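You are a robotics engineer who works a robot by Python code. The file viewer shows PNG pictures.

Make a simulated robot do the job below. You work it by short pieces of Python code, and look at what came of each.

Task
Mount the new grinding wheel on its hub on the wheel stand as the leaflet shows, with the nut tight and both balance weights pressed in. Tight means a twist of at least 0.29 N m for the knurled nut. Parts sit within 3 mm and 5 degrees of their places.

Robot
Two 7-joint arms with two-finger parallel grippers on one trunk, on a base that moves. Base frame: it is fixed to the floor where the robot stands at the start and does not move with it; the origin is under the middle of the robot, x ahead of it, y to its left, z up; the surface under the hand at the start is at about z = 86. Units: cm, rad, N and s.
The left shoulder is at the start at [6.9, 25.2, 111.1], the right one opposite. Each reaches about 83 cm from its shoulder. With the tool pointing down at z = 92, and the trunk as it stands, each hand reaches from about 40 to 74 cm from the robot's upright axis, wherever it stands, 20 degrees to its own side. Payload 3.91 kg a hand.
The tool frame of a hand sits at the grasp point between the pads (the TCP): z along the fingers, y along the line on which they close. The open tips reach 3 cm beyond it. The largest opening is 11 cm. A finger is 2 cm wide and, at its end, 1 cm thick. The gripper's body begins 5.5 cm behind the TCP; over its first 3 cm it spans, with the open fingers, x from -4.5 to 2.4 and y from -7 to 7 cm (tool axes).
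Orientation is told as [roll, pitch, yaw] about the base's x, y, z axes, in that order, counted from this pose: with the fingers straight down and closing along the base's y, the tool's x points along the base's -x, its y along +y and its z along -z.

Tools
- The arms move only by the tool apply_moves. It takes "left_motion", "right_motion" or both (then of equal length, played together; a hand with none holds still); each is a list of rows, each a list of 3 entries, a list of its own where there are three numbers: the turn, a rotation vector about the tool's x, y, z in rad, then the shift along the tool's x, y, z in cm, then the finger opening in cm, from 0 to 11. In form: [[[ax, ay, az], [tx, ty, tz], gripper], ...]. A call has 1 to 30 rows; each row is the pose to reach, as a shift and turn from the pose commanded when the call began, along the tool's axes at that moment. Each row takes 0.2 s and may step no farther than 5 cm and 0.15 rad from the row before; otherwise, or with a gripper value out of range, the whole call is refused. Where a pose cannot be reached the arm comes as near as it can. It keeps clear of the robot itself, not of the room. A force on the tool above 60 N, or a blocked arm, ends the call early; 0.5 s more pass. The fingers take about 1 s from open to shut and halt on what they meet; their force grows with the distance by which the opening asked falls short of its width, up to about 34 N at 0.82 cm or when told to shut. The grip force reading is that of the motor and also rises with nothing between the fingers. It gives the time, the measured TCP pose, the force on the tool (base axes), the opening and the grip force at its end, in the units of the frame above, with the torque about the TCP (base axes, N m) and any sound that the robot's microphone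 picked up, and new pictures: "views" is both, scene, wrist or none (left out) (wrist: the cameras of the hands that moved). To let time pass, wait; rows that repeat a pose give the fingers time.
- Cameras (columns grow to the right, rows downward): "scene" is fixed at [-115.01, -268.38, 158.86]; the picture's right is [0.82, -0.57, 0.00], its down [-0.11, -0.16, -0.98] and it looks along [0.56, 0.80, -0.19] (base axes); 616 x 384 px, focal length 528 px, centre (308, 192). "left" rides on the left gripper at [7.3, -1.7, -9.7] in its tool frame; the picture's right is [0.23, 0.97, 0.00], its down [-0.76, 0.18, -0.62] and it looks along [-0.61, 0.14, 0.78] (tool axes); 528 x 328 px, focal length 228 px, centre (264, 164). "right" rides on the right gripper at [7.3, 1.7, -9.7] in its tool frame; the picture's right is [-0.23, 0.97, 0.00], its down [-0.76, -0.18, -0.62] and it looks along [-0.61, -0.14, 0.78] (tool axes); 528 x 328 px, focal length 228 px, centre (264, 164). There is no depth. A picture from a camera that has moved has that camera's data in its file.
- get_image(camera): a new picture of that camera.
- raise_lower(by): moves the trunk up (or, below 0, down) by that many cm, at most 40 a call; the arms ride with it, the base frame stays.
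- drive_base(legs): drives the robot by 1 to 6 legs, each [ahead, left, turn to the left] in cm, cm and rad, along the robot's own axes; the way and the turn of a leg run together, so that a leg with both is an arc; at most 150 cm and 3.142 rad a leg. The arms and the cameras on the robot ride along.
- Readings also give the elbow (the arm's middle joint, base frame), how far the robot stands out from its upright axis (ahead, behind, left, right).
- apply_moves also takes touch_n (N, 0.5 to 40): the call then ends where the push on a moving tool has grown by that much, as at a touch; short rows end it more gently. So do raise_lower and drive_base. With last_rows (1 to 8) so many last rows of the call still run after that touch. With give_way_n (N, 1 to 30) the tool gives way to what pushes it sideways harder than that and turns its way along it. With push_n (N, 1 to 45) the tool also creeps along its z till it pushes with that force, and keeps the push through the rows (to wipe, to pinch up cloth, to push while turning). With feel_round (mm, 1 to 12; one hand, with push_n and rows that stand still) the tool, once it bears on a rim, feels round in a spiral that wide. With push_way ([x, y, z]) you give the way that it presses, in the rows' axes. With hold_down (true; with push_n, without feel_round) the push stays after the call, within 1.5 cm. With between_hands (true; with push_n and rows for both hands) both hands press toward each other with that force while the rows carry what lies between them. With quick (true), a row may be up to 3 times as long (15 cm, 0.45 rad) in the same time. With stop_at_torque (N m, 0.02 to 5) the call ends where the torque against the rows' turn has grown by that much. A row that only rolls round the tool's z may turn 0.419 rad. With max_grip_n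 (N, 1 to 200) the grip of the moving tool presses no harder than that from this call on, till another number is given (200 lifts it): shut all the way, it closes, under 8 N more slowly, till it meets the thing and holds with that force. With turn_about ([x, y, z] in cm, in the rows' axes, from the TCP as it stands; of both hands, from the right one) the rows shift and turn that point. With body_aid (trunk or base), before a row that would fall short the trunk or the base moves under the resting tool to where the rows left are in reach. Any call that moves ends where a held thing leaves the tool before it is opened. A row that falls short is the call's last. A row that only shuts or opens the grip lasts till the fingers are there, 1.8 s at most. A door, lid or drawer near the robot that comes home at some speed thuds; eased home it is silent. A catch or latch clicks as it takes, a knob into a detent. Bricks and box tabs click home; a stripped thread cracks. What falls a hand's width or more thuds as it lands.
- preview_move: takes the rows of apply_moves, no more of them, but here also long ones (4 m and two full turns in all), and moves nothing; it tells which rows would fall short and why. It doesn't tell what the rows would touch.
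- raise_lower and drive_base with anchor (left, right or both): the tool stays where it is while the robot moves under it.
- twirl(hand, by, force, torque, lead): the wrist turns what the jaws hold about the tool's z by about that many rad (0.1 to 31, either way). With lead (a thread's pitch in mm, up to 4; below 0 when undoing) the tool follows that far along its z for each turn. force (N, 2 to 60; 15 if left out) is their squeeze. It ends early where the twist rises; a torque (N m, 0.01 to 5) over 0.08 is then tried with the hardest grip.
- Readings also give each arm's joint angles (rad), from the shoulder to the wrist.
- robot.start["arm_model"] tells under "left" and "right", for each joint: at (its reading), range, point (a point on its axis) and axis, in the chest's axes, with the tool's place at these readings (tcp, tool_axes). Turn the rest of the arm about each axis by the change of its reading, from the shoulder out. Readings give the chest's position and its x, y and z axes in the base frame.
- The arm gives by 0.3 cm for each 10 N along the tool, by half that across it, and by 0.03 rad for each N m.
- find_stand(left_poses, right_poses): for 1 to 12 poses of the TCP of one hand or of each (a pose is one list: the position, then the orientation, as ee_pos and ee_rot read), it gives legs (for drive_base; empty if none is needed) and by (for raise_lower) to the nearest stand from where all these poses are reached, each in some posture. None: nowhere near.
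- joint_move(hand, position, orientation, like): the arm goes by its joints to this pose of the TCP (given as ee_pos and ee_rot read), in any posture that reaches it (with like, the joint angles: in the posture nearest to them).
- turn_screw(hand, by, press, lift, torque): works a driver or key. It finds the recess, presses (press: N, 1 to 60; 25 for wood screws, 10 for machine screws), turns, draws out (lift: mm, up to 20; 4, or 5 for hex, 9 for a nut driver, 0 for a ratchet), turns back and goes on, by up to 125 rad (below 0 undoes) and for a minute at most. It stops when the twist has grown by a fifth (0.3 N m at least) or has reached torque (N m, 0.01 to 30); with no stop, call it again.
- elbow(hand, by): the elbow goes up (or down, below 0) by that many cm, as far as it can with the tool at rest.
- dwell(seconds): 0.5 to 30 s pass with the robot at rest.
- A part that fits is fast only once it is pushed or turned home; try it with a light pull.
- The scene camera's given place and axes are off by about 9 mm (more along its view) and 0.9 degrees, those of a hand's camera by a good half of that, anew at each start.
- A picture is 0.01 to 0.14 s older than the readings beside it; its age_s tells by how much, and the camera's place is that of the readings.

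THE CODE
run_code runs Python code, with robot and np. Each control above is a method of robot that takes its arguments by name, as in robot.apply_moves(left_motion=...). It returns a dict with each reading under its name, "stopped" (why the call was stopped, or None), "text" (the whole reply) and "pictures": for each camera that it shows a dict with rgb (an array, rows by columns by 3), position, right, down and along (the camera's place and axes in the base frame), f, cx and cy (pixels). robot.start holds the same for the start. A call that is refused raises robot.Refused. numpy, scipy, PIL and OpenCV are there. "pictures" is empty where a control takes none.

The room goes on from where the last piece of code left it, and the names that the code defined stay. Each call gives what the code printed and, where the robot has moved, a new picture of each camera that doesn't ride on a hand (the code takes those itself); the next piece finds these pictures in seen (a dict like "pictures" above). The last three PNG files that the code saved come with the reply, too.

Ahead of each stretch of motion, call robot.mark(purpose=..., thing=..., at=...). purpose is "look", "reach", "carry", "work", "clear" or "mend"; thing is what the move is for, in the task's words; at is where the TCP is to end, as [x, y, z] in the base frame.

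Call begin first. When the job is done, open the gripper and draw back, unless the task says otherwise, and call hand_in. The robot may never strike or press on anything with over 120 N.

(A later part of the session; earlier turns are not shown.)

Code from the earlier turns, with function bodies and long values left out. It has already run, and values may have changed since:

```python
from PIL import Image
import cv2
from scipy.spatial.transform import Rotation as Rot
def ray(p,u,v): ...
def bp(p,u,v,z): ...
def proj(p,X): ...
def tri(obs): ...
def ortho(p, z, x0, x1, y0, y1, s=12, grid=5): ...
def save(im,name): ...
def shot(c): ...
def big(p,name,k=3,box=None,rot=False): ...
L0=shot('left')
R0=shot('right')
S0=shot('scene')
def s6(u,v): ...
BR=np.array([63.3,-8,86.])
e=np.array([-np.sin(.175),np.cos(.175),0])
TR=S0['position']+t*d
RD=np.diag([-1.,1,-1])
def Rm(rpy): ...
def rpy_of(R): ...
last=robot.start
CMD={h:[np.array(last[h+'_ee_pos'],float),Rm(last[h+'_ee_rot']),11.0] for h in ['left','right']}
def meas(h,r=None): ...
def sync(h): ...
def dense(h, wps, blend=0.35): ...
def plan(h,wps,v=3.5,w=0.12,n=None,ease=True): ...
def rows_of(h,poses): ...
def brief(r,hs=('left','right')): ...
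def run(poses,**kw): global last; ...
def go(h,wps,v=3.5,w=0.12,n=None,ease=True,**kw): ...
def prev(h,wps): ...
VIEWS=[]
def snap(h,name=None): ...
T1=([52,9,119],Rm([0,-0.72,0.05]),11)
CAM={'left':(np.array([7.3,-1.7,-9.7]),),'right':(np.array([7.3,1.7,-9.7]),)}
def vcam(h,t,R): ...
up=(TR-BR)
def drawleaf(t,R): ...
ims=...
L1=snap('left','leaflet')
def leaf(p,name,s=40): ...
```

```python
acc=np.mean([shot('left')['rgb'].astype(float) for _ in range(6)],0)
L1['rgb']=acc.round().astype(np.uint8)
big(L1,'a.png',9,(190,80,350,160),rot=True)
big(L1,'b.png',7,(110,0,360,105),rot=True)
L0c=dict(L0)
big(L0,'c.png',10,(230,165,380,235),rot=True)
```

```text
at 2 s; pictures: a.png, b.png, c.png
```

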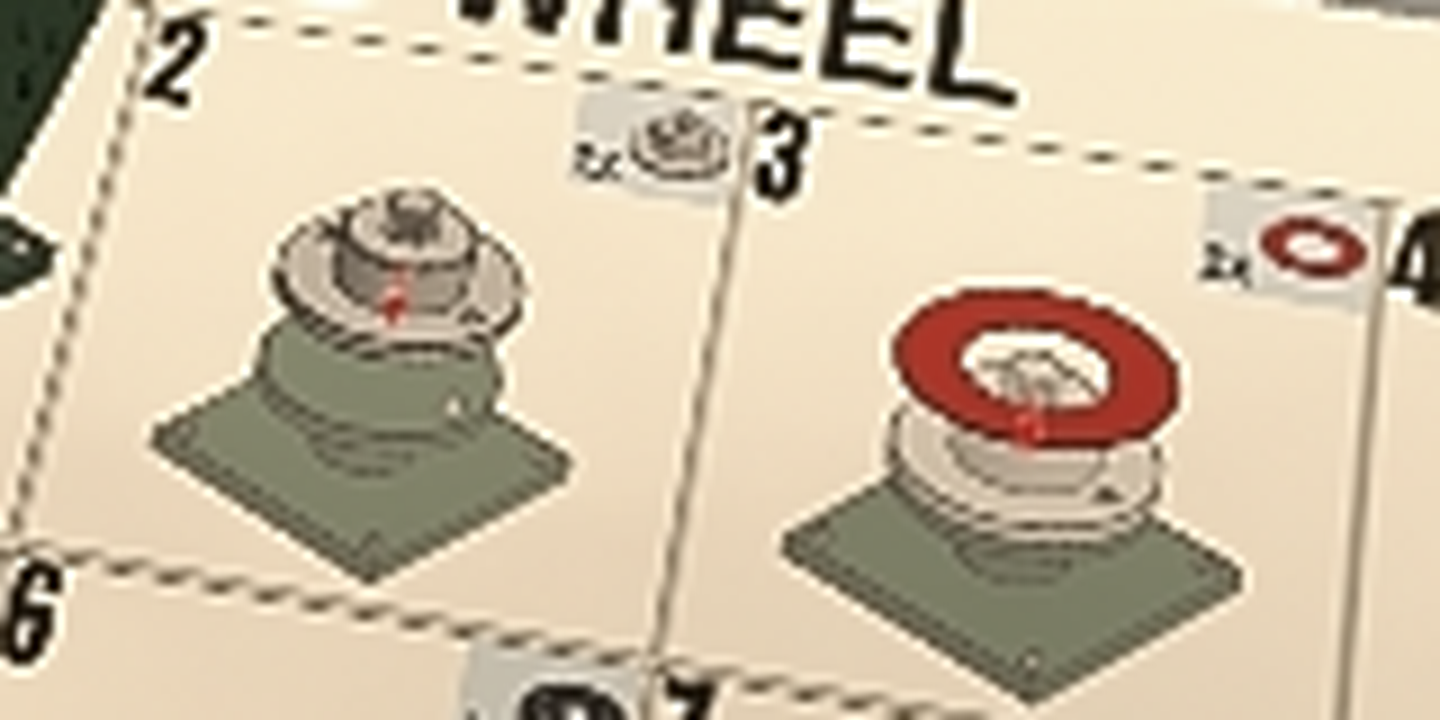

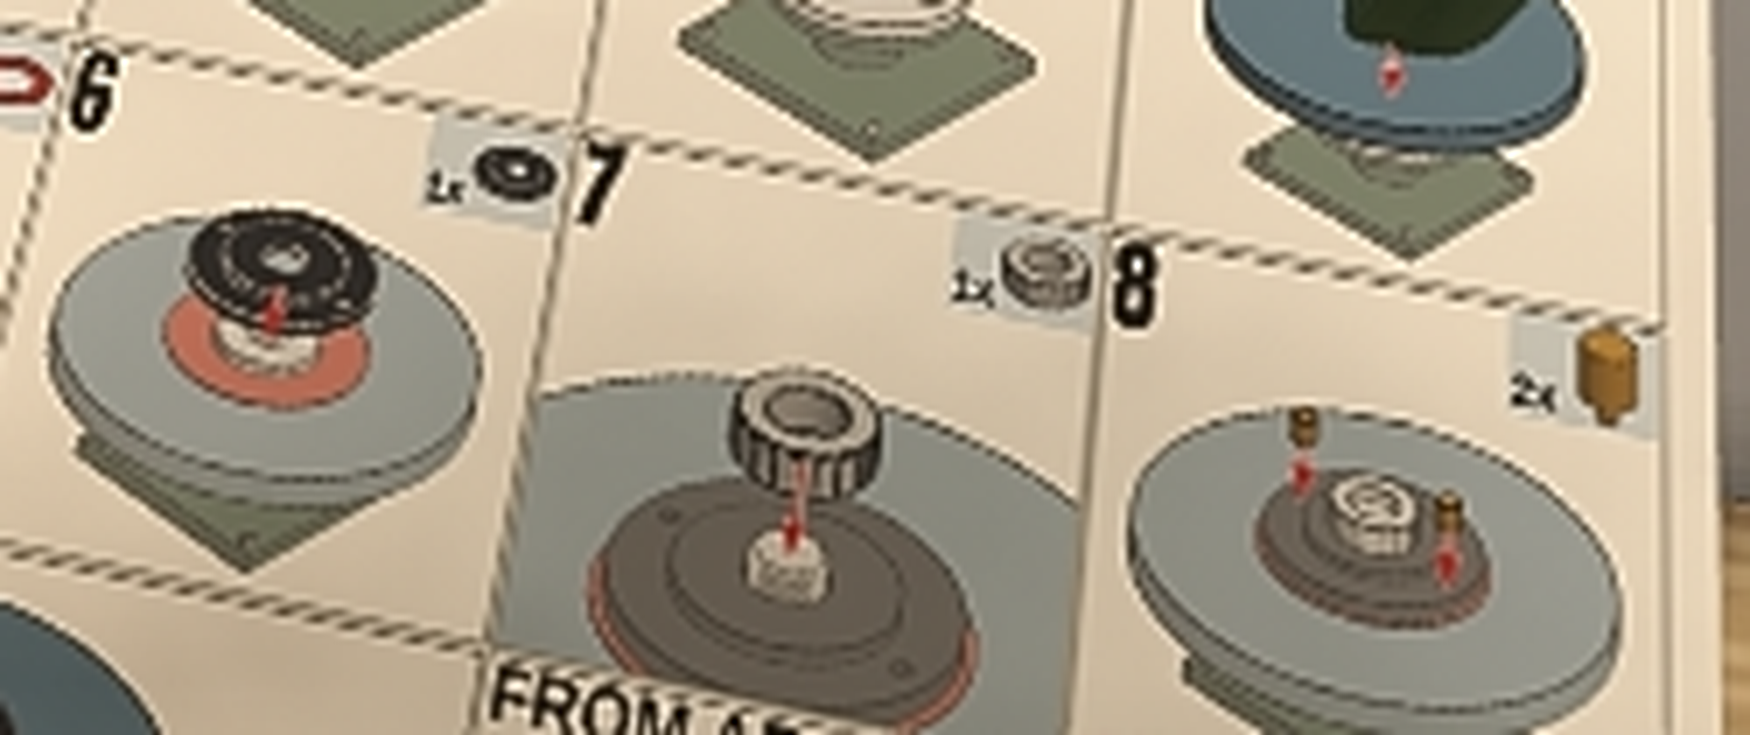

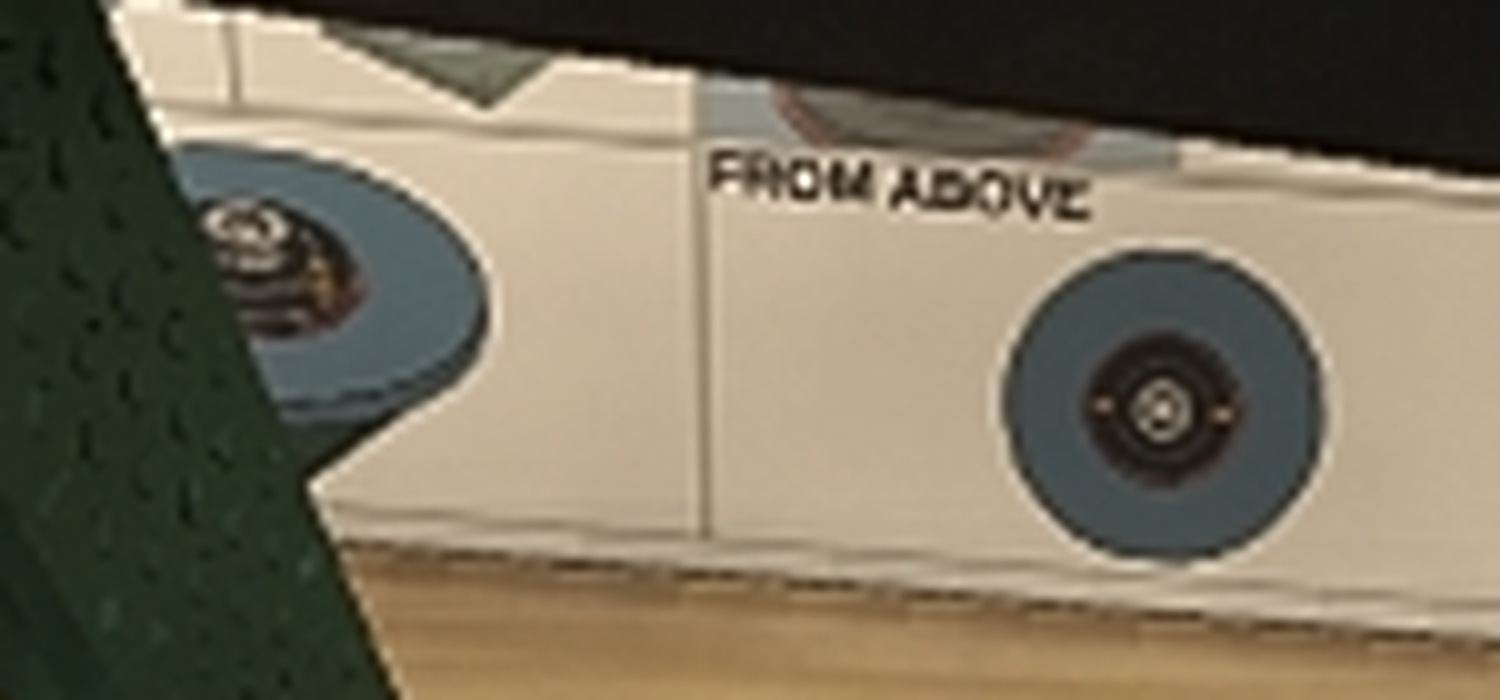

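```python
print('hub L1', bp(L1,528-1540/3,328-960/3,87), 'hub S', bp(S0,290+79,170+41.5,87))
print('stud top S', bp(S0,290+79,170+33.5,92.5))
save(ortho(L1,86,55,100,-55,65,13),'a.png')
def fs(l=None,r=None):
    kw={}
    if l: kw['left_poses']=l
    if r: kw['right_poses']=r
    x=robot.find_stand(**kw); print(x['text']); return x
fs(r=[[83,-37,92,0,0,0]])
fs(r=[[83,-37,92,0,-0.4,0]])
fs(r=[[73,-18,89,0,0,0]])
fs(r=[[73,-45,91,0,0,0]])
fs(r=[[83,-37,92,0,0,0],[44.5,-8.5,98,0,0,0],[73,-18,89,0,0,0]])
fs(l=[[62,47,89,0,0,0],[44.5,-8.5,98,0,0,0],[29,15,89,0,0,0]])
prev('right',[([83,-37,93],Rm([0,0,0]),11)])
```

```text
hub L1 [ 89.782 -36.1    87.   ] hub S [ 87.685 -40.382  87.   ]
stud top S [ 85.576 -42.594  92.5  ]
legs: [[22.5, -15.0, 0.0], [0.0, 0.0, 0.262]]
by: 10.0
legs: [[15.0, -7.5, 0.0], [0.0, 0.0, 0.262]]
by: 0.0
legs: [[7.5, 0.0, 0.0], [0.0, 0.0, 0.262]]
by: -10.0
legs: [[15.0, -15.0, 0.0]]
by: 0.0
legs: [[22.5, -15.0, 0.0], [0.0, 0.0, 0.262]]
by: 10.0
legs: [[7.5, 7.5, 0.0]]
by: 10.0
right hand would fall short: row 1 (row 1: joint 2 at its end (1 is at the shoulder); short by 18.8 cm and 0.0 rad; no clear posture reaches the last pose from here; it does with the base 20.0 cm ahead and 0.0 to the left; with body_aid the robot looks for a place from which the rows are in reach)
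at 2 s; pictures: scene, a.png
```

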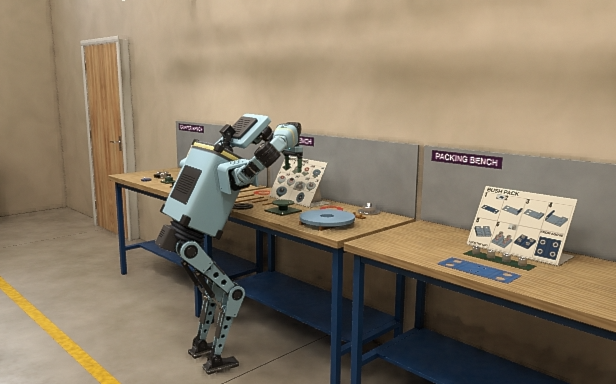

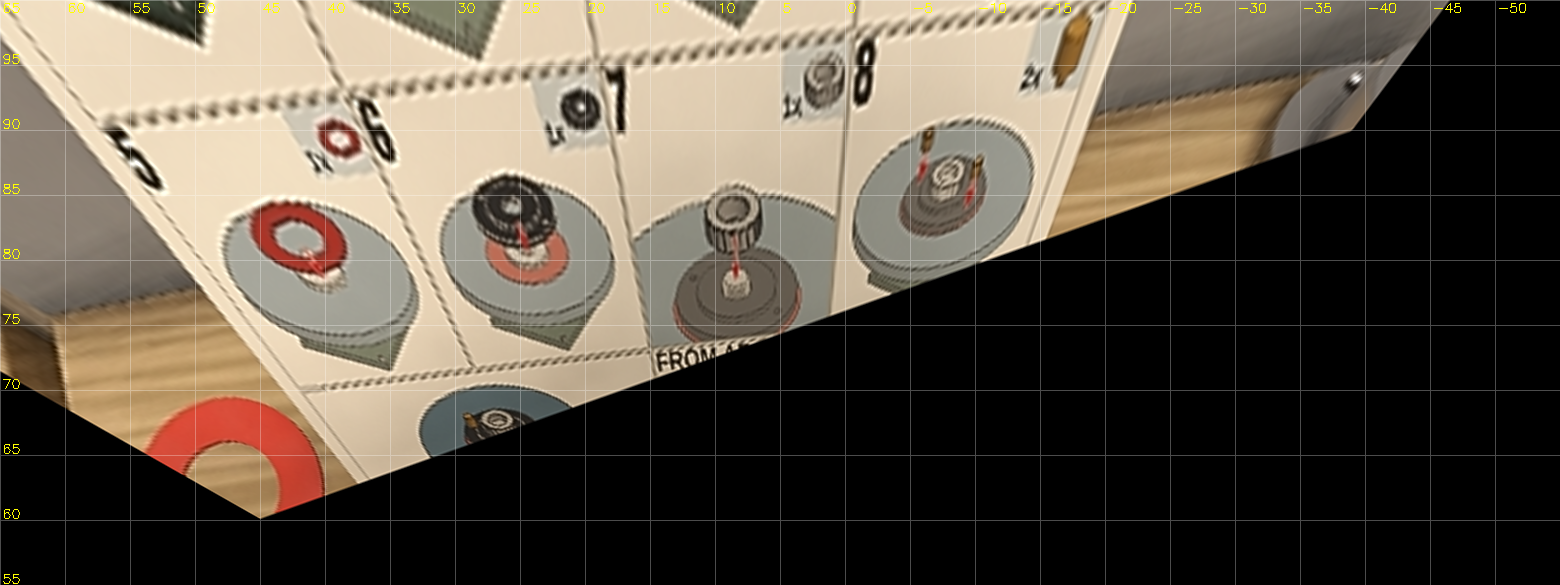

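```python
from scipy.optimize import least_squares
AM=robot.start['arm_model']
def fk(h,q,full=False):
    m=AM[h]; R=np.eye(3); t=np.zeros(3); pts=[]; axs=[]
    for i in range(7):
        a=np.array(m['axis'][i],float); a/=np.linalg.norm(a); p=np.array(m['point'][i],float)
        pts.append(R@p+t); axs.append(R@a)
        Ri=Rot.from_rotvec(a*(q[i]-m['at'][i])).as_matrix()
        t=R@(p-Ri@p)+t; R=R@Ri
    P=R@np.array(m['tcp'])+t; Rt=R@np.array(m['tool_axes']).T
    return (P,Rt,np.array(pts),np.array(axs)) if full else (P,Rt)
def chest(r=None):
    r=r or last
    return np.array(r['chest position'],float),np.array(r['chest axes'],float).T
cp,cR=chest()
P,Rt=fk('left',last['left_joint angles']); print(cp+cR@P, rpy_of(cR@Rt), last['left_ee_pos'], last['chest position'],last['chest axes'], last['robot x, y, heading'], last['stands out'])
TH=0.175
def Rz(a): return Rot.from_euler('z',a).as_matrix()
def ab(a,b,z=0): return Rz(TH)@np.array([a,b,z],float)
def toab(p): return Rz(-TH)@np.array(p,float)
def virt(stand,p,R):
    # stand (x,y,heading) -> equivalent target from where the robot is now
    x0,y0,h0=last['robot x, y, heading']
    M=Rz(h0-stand[2])
    return M@(np.array(p,float)-[stand[0],stand[1],0])+[x0,y0,0], M@R
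def test(h,stand,tg,label=''):
    r=robot.preview_move(**{h+'_motion':rows_of(h,[(*virt(stand,p,R),11) for p,R in tg])})
    print(label,'->',r['text'][:330])
for a0,b0 in [(6,-33),(10,-33),(14,-33)]:
    st=[*ab(a0,b0)[:2],TH]
    print('STAND',a0,b0)
    for pit in (0,-0.35,-0.6):
        test('right',st,[([87,-38.5,100],Rm([0,pit,TH])),([87,-38.5,90.5],Rm([0,pit,TH]))],f'hub {pit}')
    test('right',st,[([44.4,-8.5,106],Rm([0,0,TH])),([44.4,-8.5,96],Rm([0,0,TH]))],'stand')
    test('right',st,[([44.4,-8.5,106],Rm([0,-.35,TH])),([44.4,-8.5,96],Rm([0,-.35,TH]))],'stand tilt')
```

```text
[ 54.176  10.347 116.866] [ 0.006 -0.678  0.043] [54.02, 10.22, 116.89] [5.2, 0.0, 112.01] [[0.8749, 0.0001, -0.4843], [0.0, 1.0, 0.0001], [0.4843, -0.0001, 0.8749]] [0.1, 0.33, 0.001] [57.0, 30.0, 44.8, 62.3]
STAND 6 -33
hub 0 -> right hand would fall short: row 1, 2 (row 1: joint 2 at its end (1 is at the shoulder); short by 14.1 cm and 0.0 rad; no clear posture reaches the last pose from here; it does with the base 10.0 cm ahead and 0.0 to the left; it does with the tool turned by [0.367, -0.367, 0.0] rad about the base axes; with body_aid the robot lo
hub -0.35 -> right hand would fall short: row 1, 2 (row 1: joint 2 at its end (1 is at the shoulder); short by 8.7 cm and 0.07 rad; another posture of the arm reaches the last pose; with body_aid the robot looks for a place from which the rows are in reach)
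hub -0.6 -> right hand would fall short: row 1, 2 (row 1: joint 2 at its end (1 is at the shoulder); short by 4.3 cm and 0.052 rad; another posture of the arm reaches the last pose; with body_aid the robot looks for a place from which the rows are in reach)
stand -> right hand would fall short: row 1, 2 (row 1: joint 2 at its end (1 is at the shoulder); short by 28.2 cm and 0.0 rad; the last pose is in reach with the trunk moved by 5.0 cm; with body_aid the robot looks for a place from which the rows are in reach)
stand tilt -> right hand would fall short: row 1, 2 (row 1: the arm would meet the robot's body; short by 29.2 cm and 0.175 rad; the last pose is in reach with the trunk moved by 5.0 cm; with body_aid the robot looks for a place from which the rows are in reach)
STAND 10 -33
hub 0 -> right hand would fall short: row 1, 2 (row 1: joint 2 at its end (1 is at the shoulder); short by 10.3 cm and 0.0 rad; another posture of the arm reaches the last pose; with body_aid the robot looks for a place from which the rows are in reach)
hub -0.35 -> right hand would fall short: row 1, 2 (row 1: joint 2 at its end (1 is at the shoulder); short by 4.6 cm and 0.035 rad; another posture of the arm reaches the last pose; with body_aid the robot looks for a place from which the rows are in reach)
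hub -0.6 -> every row is in reach
stand -> right hand would fall short: row 1, 2 (row 1: joint 2 at its end (1 is at the shoulder); short by 27.9 cm and 0.0 rad; the last pose is in reach with the trunk moved by 5.0 cm; with body_aid the robot looks for a place from which the rows are in reach)
stand tilt -> right hand would fall short: row 1, 2 (row 1: the arm would meet the robot's body; short by 34.0 cm and 0.209 rad; the last pose is in reach with the trunk moved by 10.0 cm; with body_aid the robot looks for a place from which the rows are in reach)
STAND 14 -33
hub 0 -> right hand would fall short: row 1, 2 (row 1: joint 2 at its end (1 is at the shoulder); short by 6.6 cm and 0.0 rad; another posture of the arm reaches the last pose; with body_aid the robot looks for a place from which the rows are in reach)
hub -0.35 -> right hand would fall short: row 1 (row 1: joint 2 at its end (1 is at the shoulder); short by 0.5 cm and 0.0 rad; another posture of the arm reaches the last pose; with body_aid the robot looks for a place from which the rows are in reach)
hub -0.6 -> every row is in reach
stand -> right hand would fall short: row 1, 2 (row 1: the arm would meet the robot's body; short by 29.2 cm and 0.0 rad; the last pose is in reach with the trunk moved by 5.0 cm; with body_aid the robot looks for a place from which the rows are in reach)
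stand tilt -> right hand would fall short: row 1, 2 (row 1: the arm would meet the robot's body; short by 36.9 cm and 0.227 rad; no clear posture reaches the last pose from here; it does with the base -7.1 cm ahead and 7.1 to the left; it does with the tool turned by [0.175, 0.192, 0.07] rad about the base axes; with body_aid the robot looks
at 2 s; pictures: scene
```

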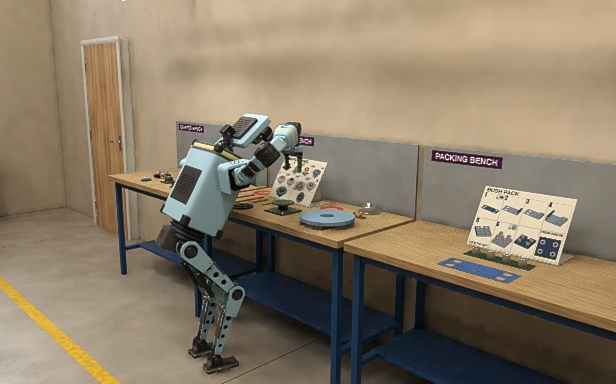

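```python
S1=shot('scene')
S1['rgb']=np.mean([shot('scene')['rgb'].astype(float) for _ in range(6)],0).round().astype(np.uint8)
big(S1,'s.png',4.5,(130,100,400,384))
def bpy(p,u,v,y):
    d=ray(p,u,v); return p['position']+d*(y-p['position'][1])/d[1]
for n_,u,v,y in [('torso corner',220,236.7,-17),('knee',245,293,-12),('toe',240,361,-14),('heel',203,369,-14),('hip',180,250,-14),('head front',274,125,-8)]:
    print(n_,bpy(S1,u,v,y))
def ik(h,P,R,q0,wq=0.02):
    lo=np.array(AM[h]['range'])[:,0]; hi=np.array(AM[h]['range'])[:,1]
    def f(q):
        p,r=fk(h,q); return np.r_[(p-P)/10,Rot.from_matrix(r@R.T).as_rotvec(),wq*0.1*(q-q0)]
    s=least_squares(f,np.clip(q0,lo+1e-3,hi-1e-3),bounds=(lo,hi))
    return s.x,np.linalg.norm(s.fun[:3])*10,np.linalg.norm(s.fun[3:6])
P,Rt,pts,axs=fk('right',last['right_joint angles'],True)
print(np.linalg.norm(pts[3]-pts[1]),np.linalg.norm(pts[5]-pts[3]),np.linalg.norm(P-pts[5]))
for q4 in (0.035,0.2,0.4,0.8):
    q=np.array(last['right_joint angles']); q[3]=q4; P,Rt,pts,axs=fk('right',q,True); print(q4,np.linalg.norm(pts[5]-pts[1]))
```

```text
torso corner [  2.481 -17.     80.09 ]
knee [ 19.315 -12.     42.454]
toe [ 13.91  -14.      2.362]
heel [ -9.126 -14.      4.802]
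hip [-19.029 -14.     75.74 ]
head front [ 42.664  -8.    137.68 ]
33.41711213447837 30.87020092654917 18.996431243903878
0.035 64.10156068511114
0.2 64.28599715883608
0.4 63.92430901022812
0.8 61.29792095713678
at 2 s; pictures: s.png
```

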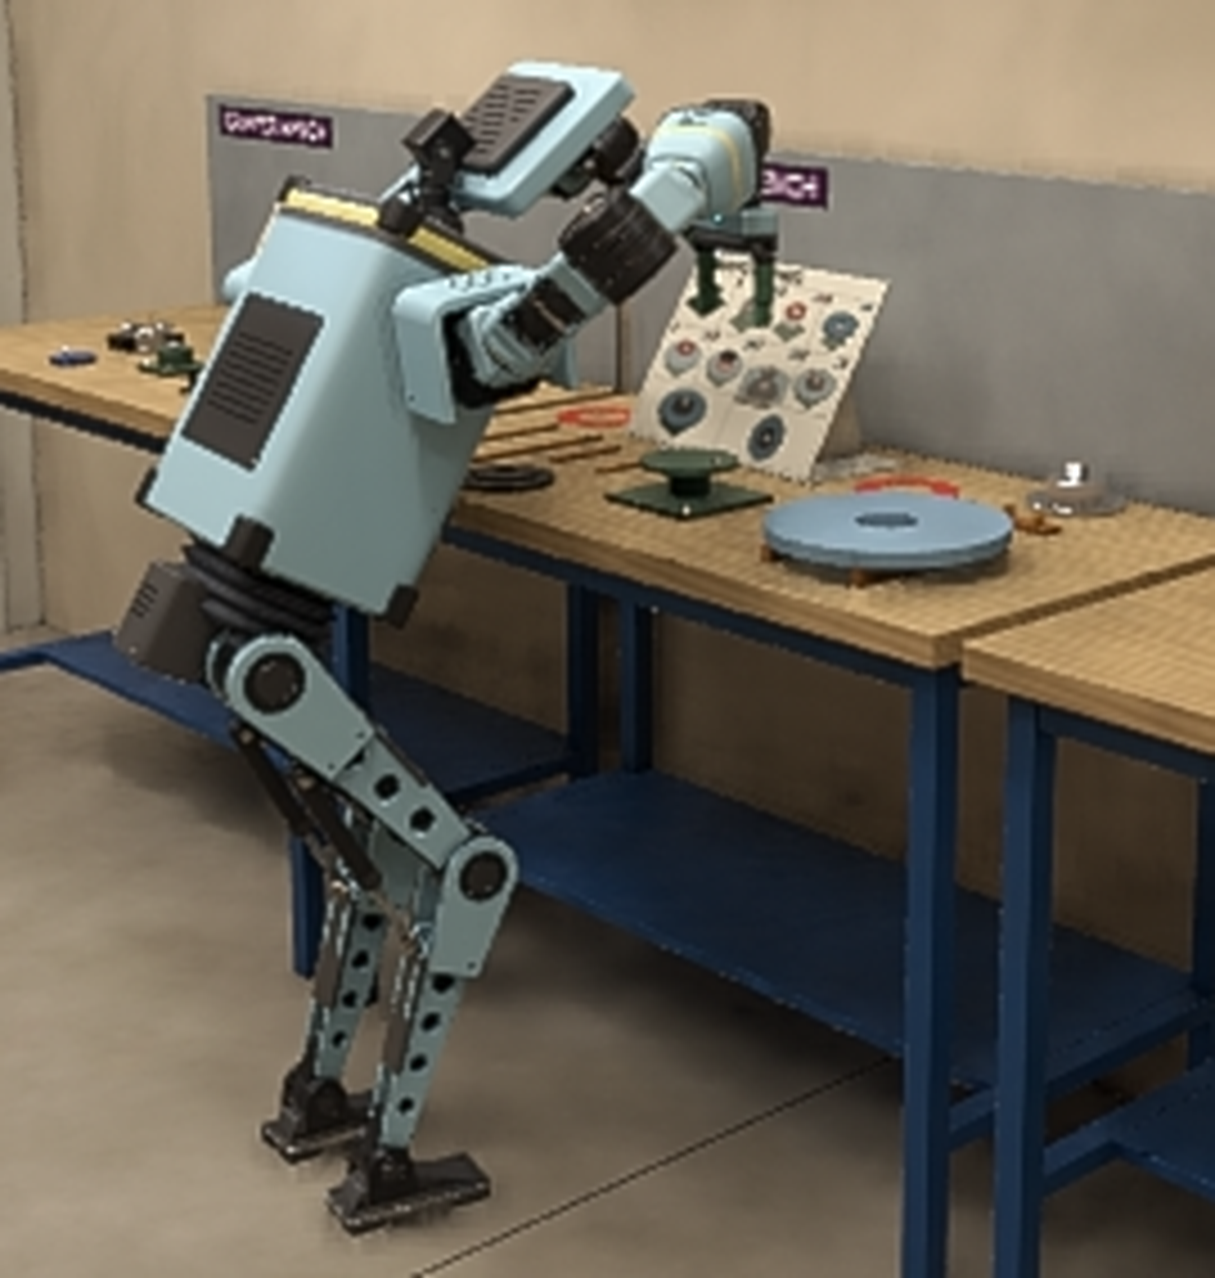

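```python
yb=-0.35
cB=np.array([62.3,47.8]); ty=np.array([-np.sin(yb),np.cos(yb)])
g=cB-5.5*ty; print(g)
w=[([55,28,113],Rm([0,-0.3,-0.15]),9),([g[0]-1.5,g[1],102],Rm([0,0,yb]),6.0)]
r=prev('left',w+[([g[0],g[1],89],Rm([0,0,yb]),6.0)])
if 'every row' in r['text']:
    robot.mark(purpose='reach',thing='blotter (left one)',at=[g[0],g[1],89])
    go('left',w)
    L2=snap('left','above blotter'); big(L2,'l.png',3,rot=True)
    save(ortho(L2,86,45,80,25,65,30,1),'a.png')
```

```text
[60.414 42.633]
left hand would fall short: row 2, 3 (row 2: joint 7 at its end (1 is at the shoulder); short by 3.7 cm and 0.07 rad; another posture of the arm reaches the last pose; with body_aid the robot looks for a place from which the rows are in reach)
at 2 s; pictures: scene
```

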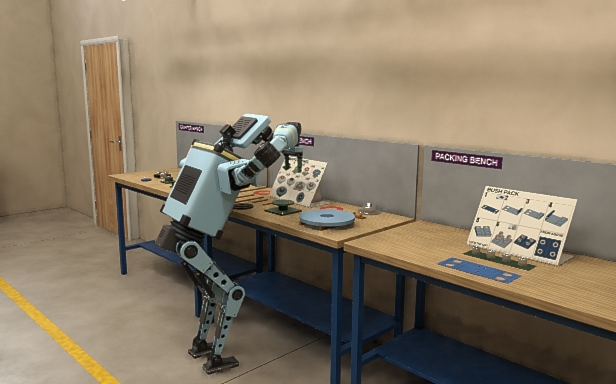

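```python
yb=1.35
ty=np.array([-np.sin(yb),np.cos(yb)])
g=cB+5.5*ty; print(g)
w=[([54,30,113],Rm([0,-0.25,0.6]),9),([g[0],g[1]-1.5,102],Rm([0,0,yb]),6.0)]
r=prev('left',w+[([g[0],g[1],89],Rm([0,0,yb]),6.0)])
if 'every row' in r['text']:
    robot.mark(purpose='reach',thing='blotter (left one)',at=[g[0],g[1],89])
    go('left',w,v=4,w=0.135)
    L2=snap('left','above blotter'); big(L2,'l.png',3,rot=True)
    save(ortho(L2,86,45,80,25,65,30,1),'a.png')
```

```text
[56.934 49.005]
every row is in reach
t 5.5 stopped None
  left [57.11, 47.41, 101.97] [0.004, 0.0, 1.347] F [0.4, 0.3, 0.6] T [-0.01, 0.02, 0.0] w 6.02 0.1 q [2.281, 0.995, -1.597, 1.227, -1.513, 1.751, -1.557]
  > left joints allow a turn about the tool's z of: [1.396, -4.538]
at 6 s; pictures: scene, l.png, a.png
```

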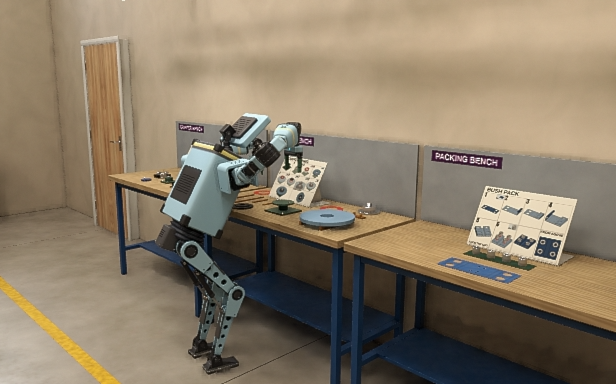

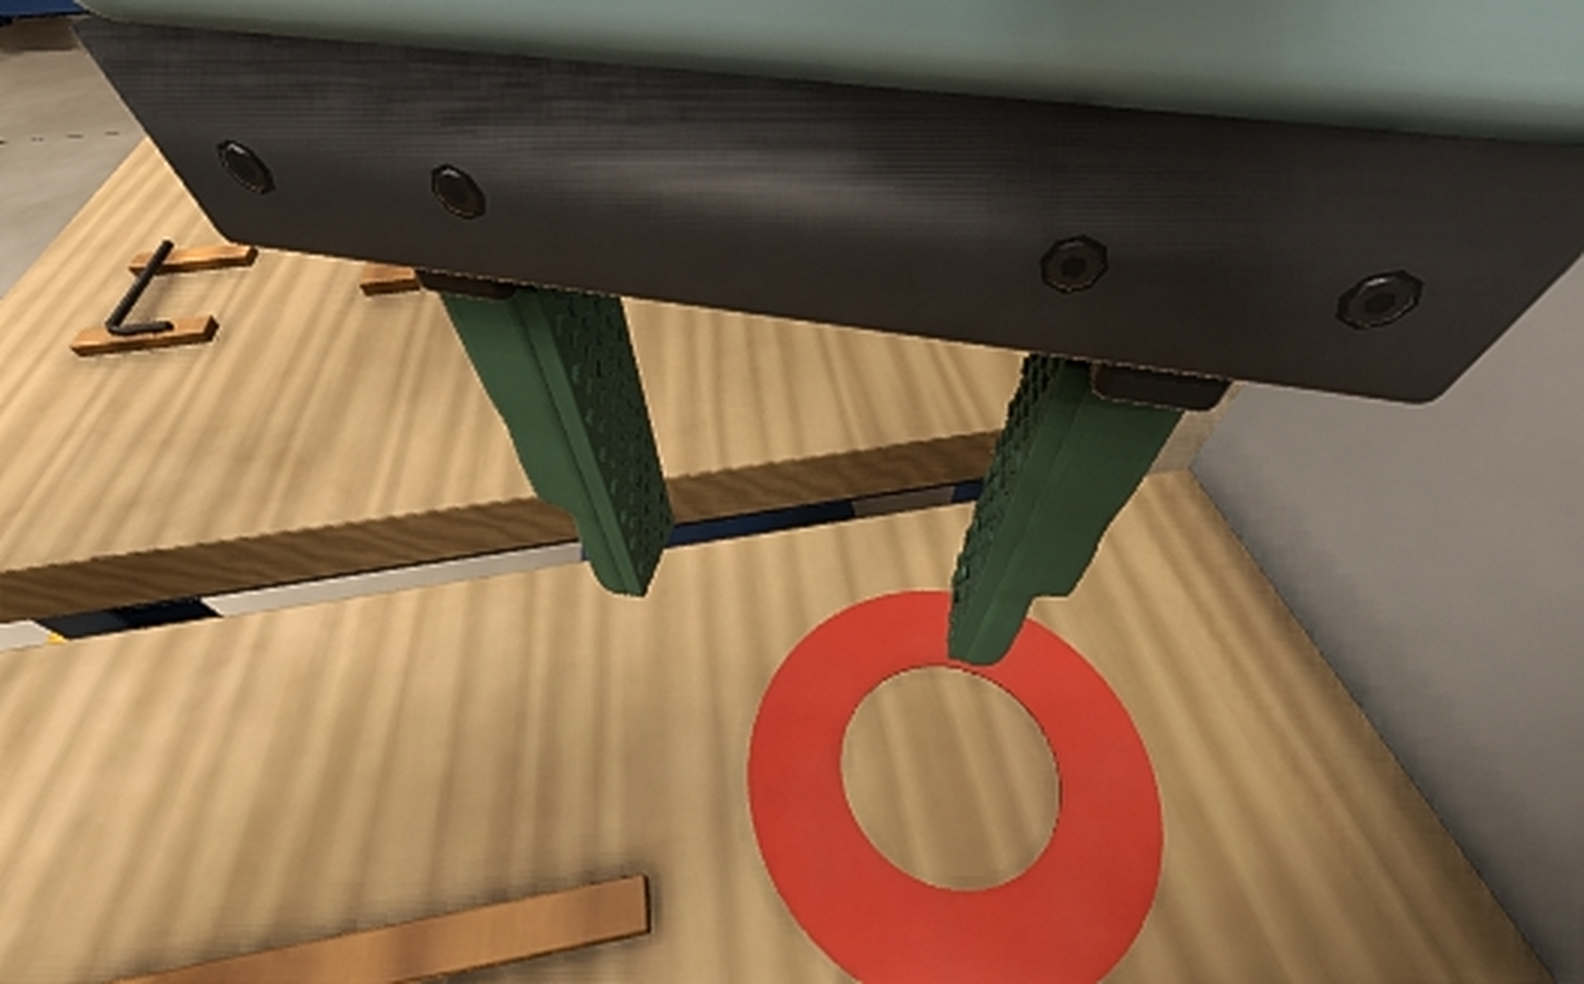

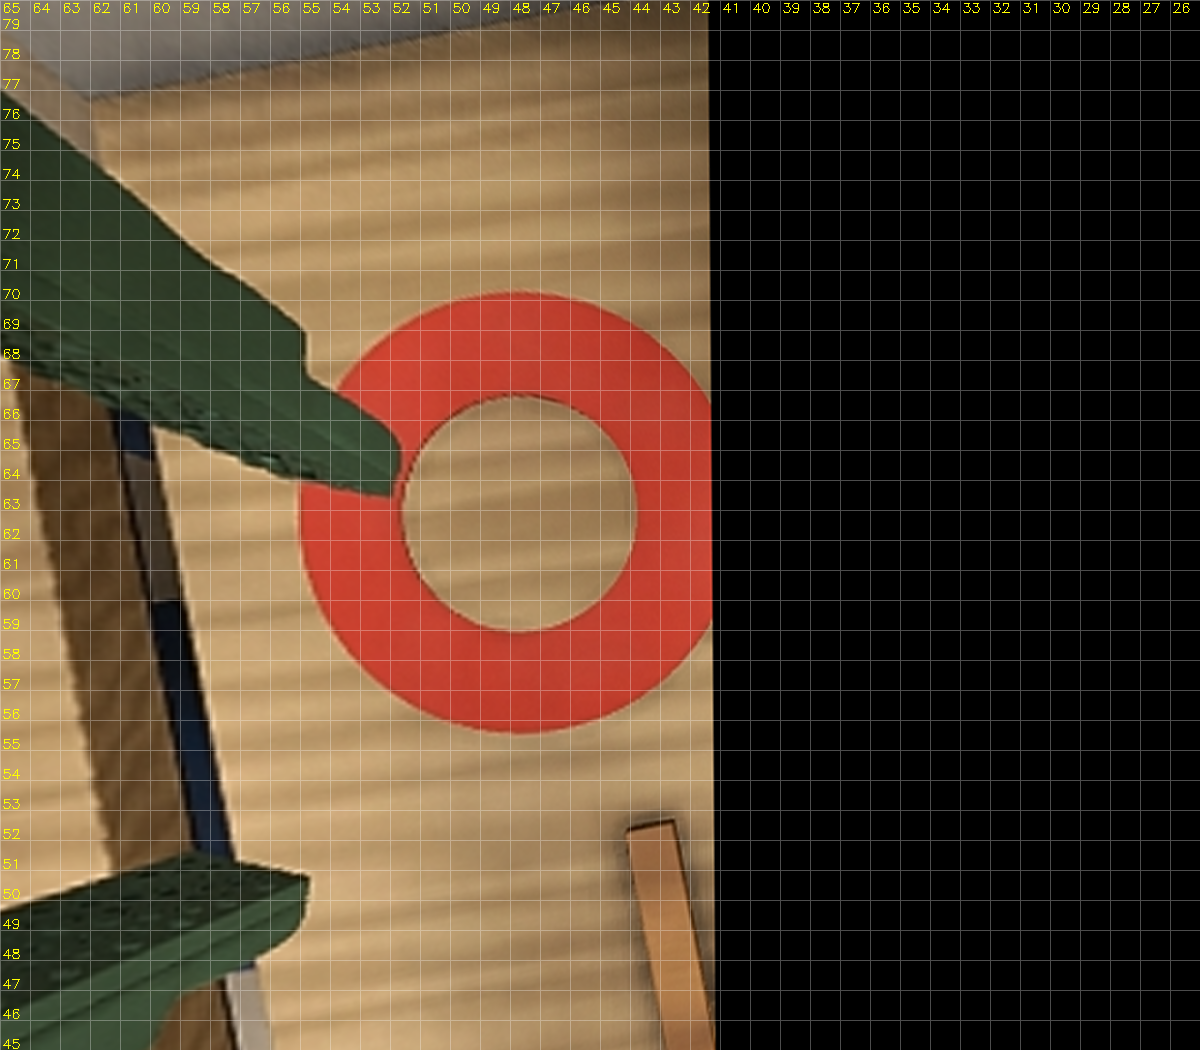

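```python
def avg(p,n=5):
    p['rgb']=np.mean([shot(p['hand'])['rgb'].astype(float) for _ in range(n)],0).round().astype(np.uint8)
avg(L2)
t,R=meas('left'); print(R.T@(L2['position']-t)); print(R.T@np.stack([L2['right'],L2['down'],L2['along']],1))
def toolcam(h):
    return vcam(h,[0,0,0],np.eye(3))
CAM['left']=(np.array([7.25,-1.7,-9.7]),CAM['left'][1]); CAM['right']=(np.array([7.25,1.7,-9.7]),CAM['right'][1])
def zoom(p,box,k,pts=(),lines=(),name='z.png',rot=False,ret=False):
    x0,y0,x1,y1=box
    im=np.array(Image.fromarray(p['rgb']).crop(box).resize(((x1-x0)*k,(y1-y0)*k),Image.BICUBIC))
    for q in pts:
        cv2.circle(im,(int((q[0]-x0)*k),int((q[1]-y0)*k)),2,(0,255,255),-1)
    for l in lines:
        cv2.polylines(im,[np.round((np.array(l)-[x0,y0])*k).astype(np.int32)],False,(255,0,255),1,cv2.LINE_AA)
    st=10 if (x1-x0)<200 else 20
    for x in range(-(-x0//st)*st,x1,st): cv2.line(im,((x-x0)*k,0),((x-x0)*k,8),(255,255,0),1); cv2.putText(im,str(x),((x-x0)*k+2,20),0,.45,(255,255,0),1)
    for y in range(-(-y0//st)*st,y1,st): cv2.line(im,(0,(y-y0)*k),(8,(y-y0)*k),(255,255,0),1); cv2.putText(im,str(y),(10,(y-y0)*k+5),0,.45,(255,255,0),1)
    if ret: return im
    save(im,name)
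tc=toolcam('left')
def fl(tc,w): return [proj(tc,[[1,s*w/2,-3],[1,s*w/2,3],[-1,s*w/2,3],[-1,s*w/2,-3]]) for s in (1,-1)]
zoom(L2,(160,80,360,230),8,lines=fl(tc,6.0),name='a.png')
zoom(L2,(165,80,255,140),16,name='b.png')
zoom(L0,(120,80,400,220),6,lines=fl(tc,11.0),name='c.png')
```

```text
[ 7.211 -1.756 -9.817]
[[ 0.229 -0.762 -0.605]
 [ 0.973  0.181  0.141]
 [ 0.002 -0.621  0.784]]
at 6 s; pictures: a.png, b.png, c.png
```

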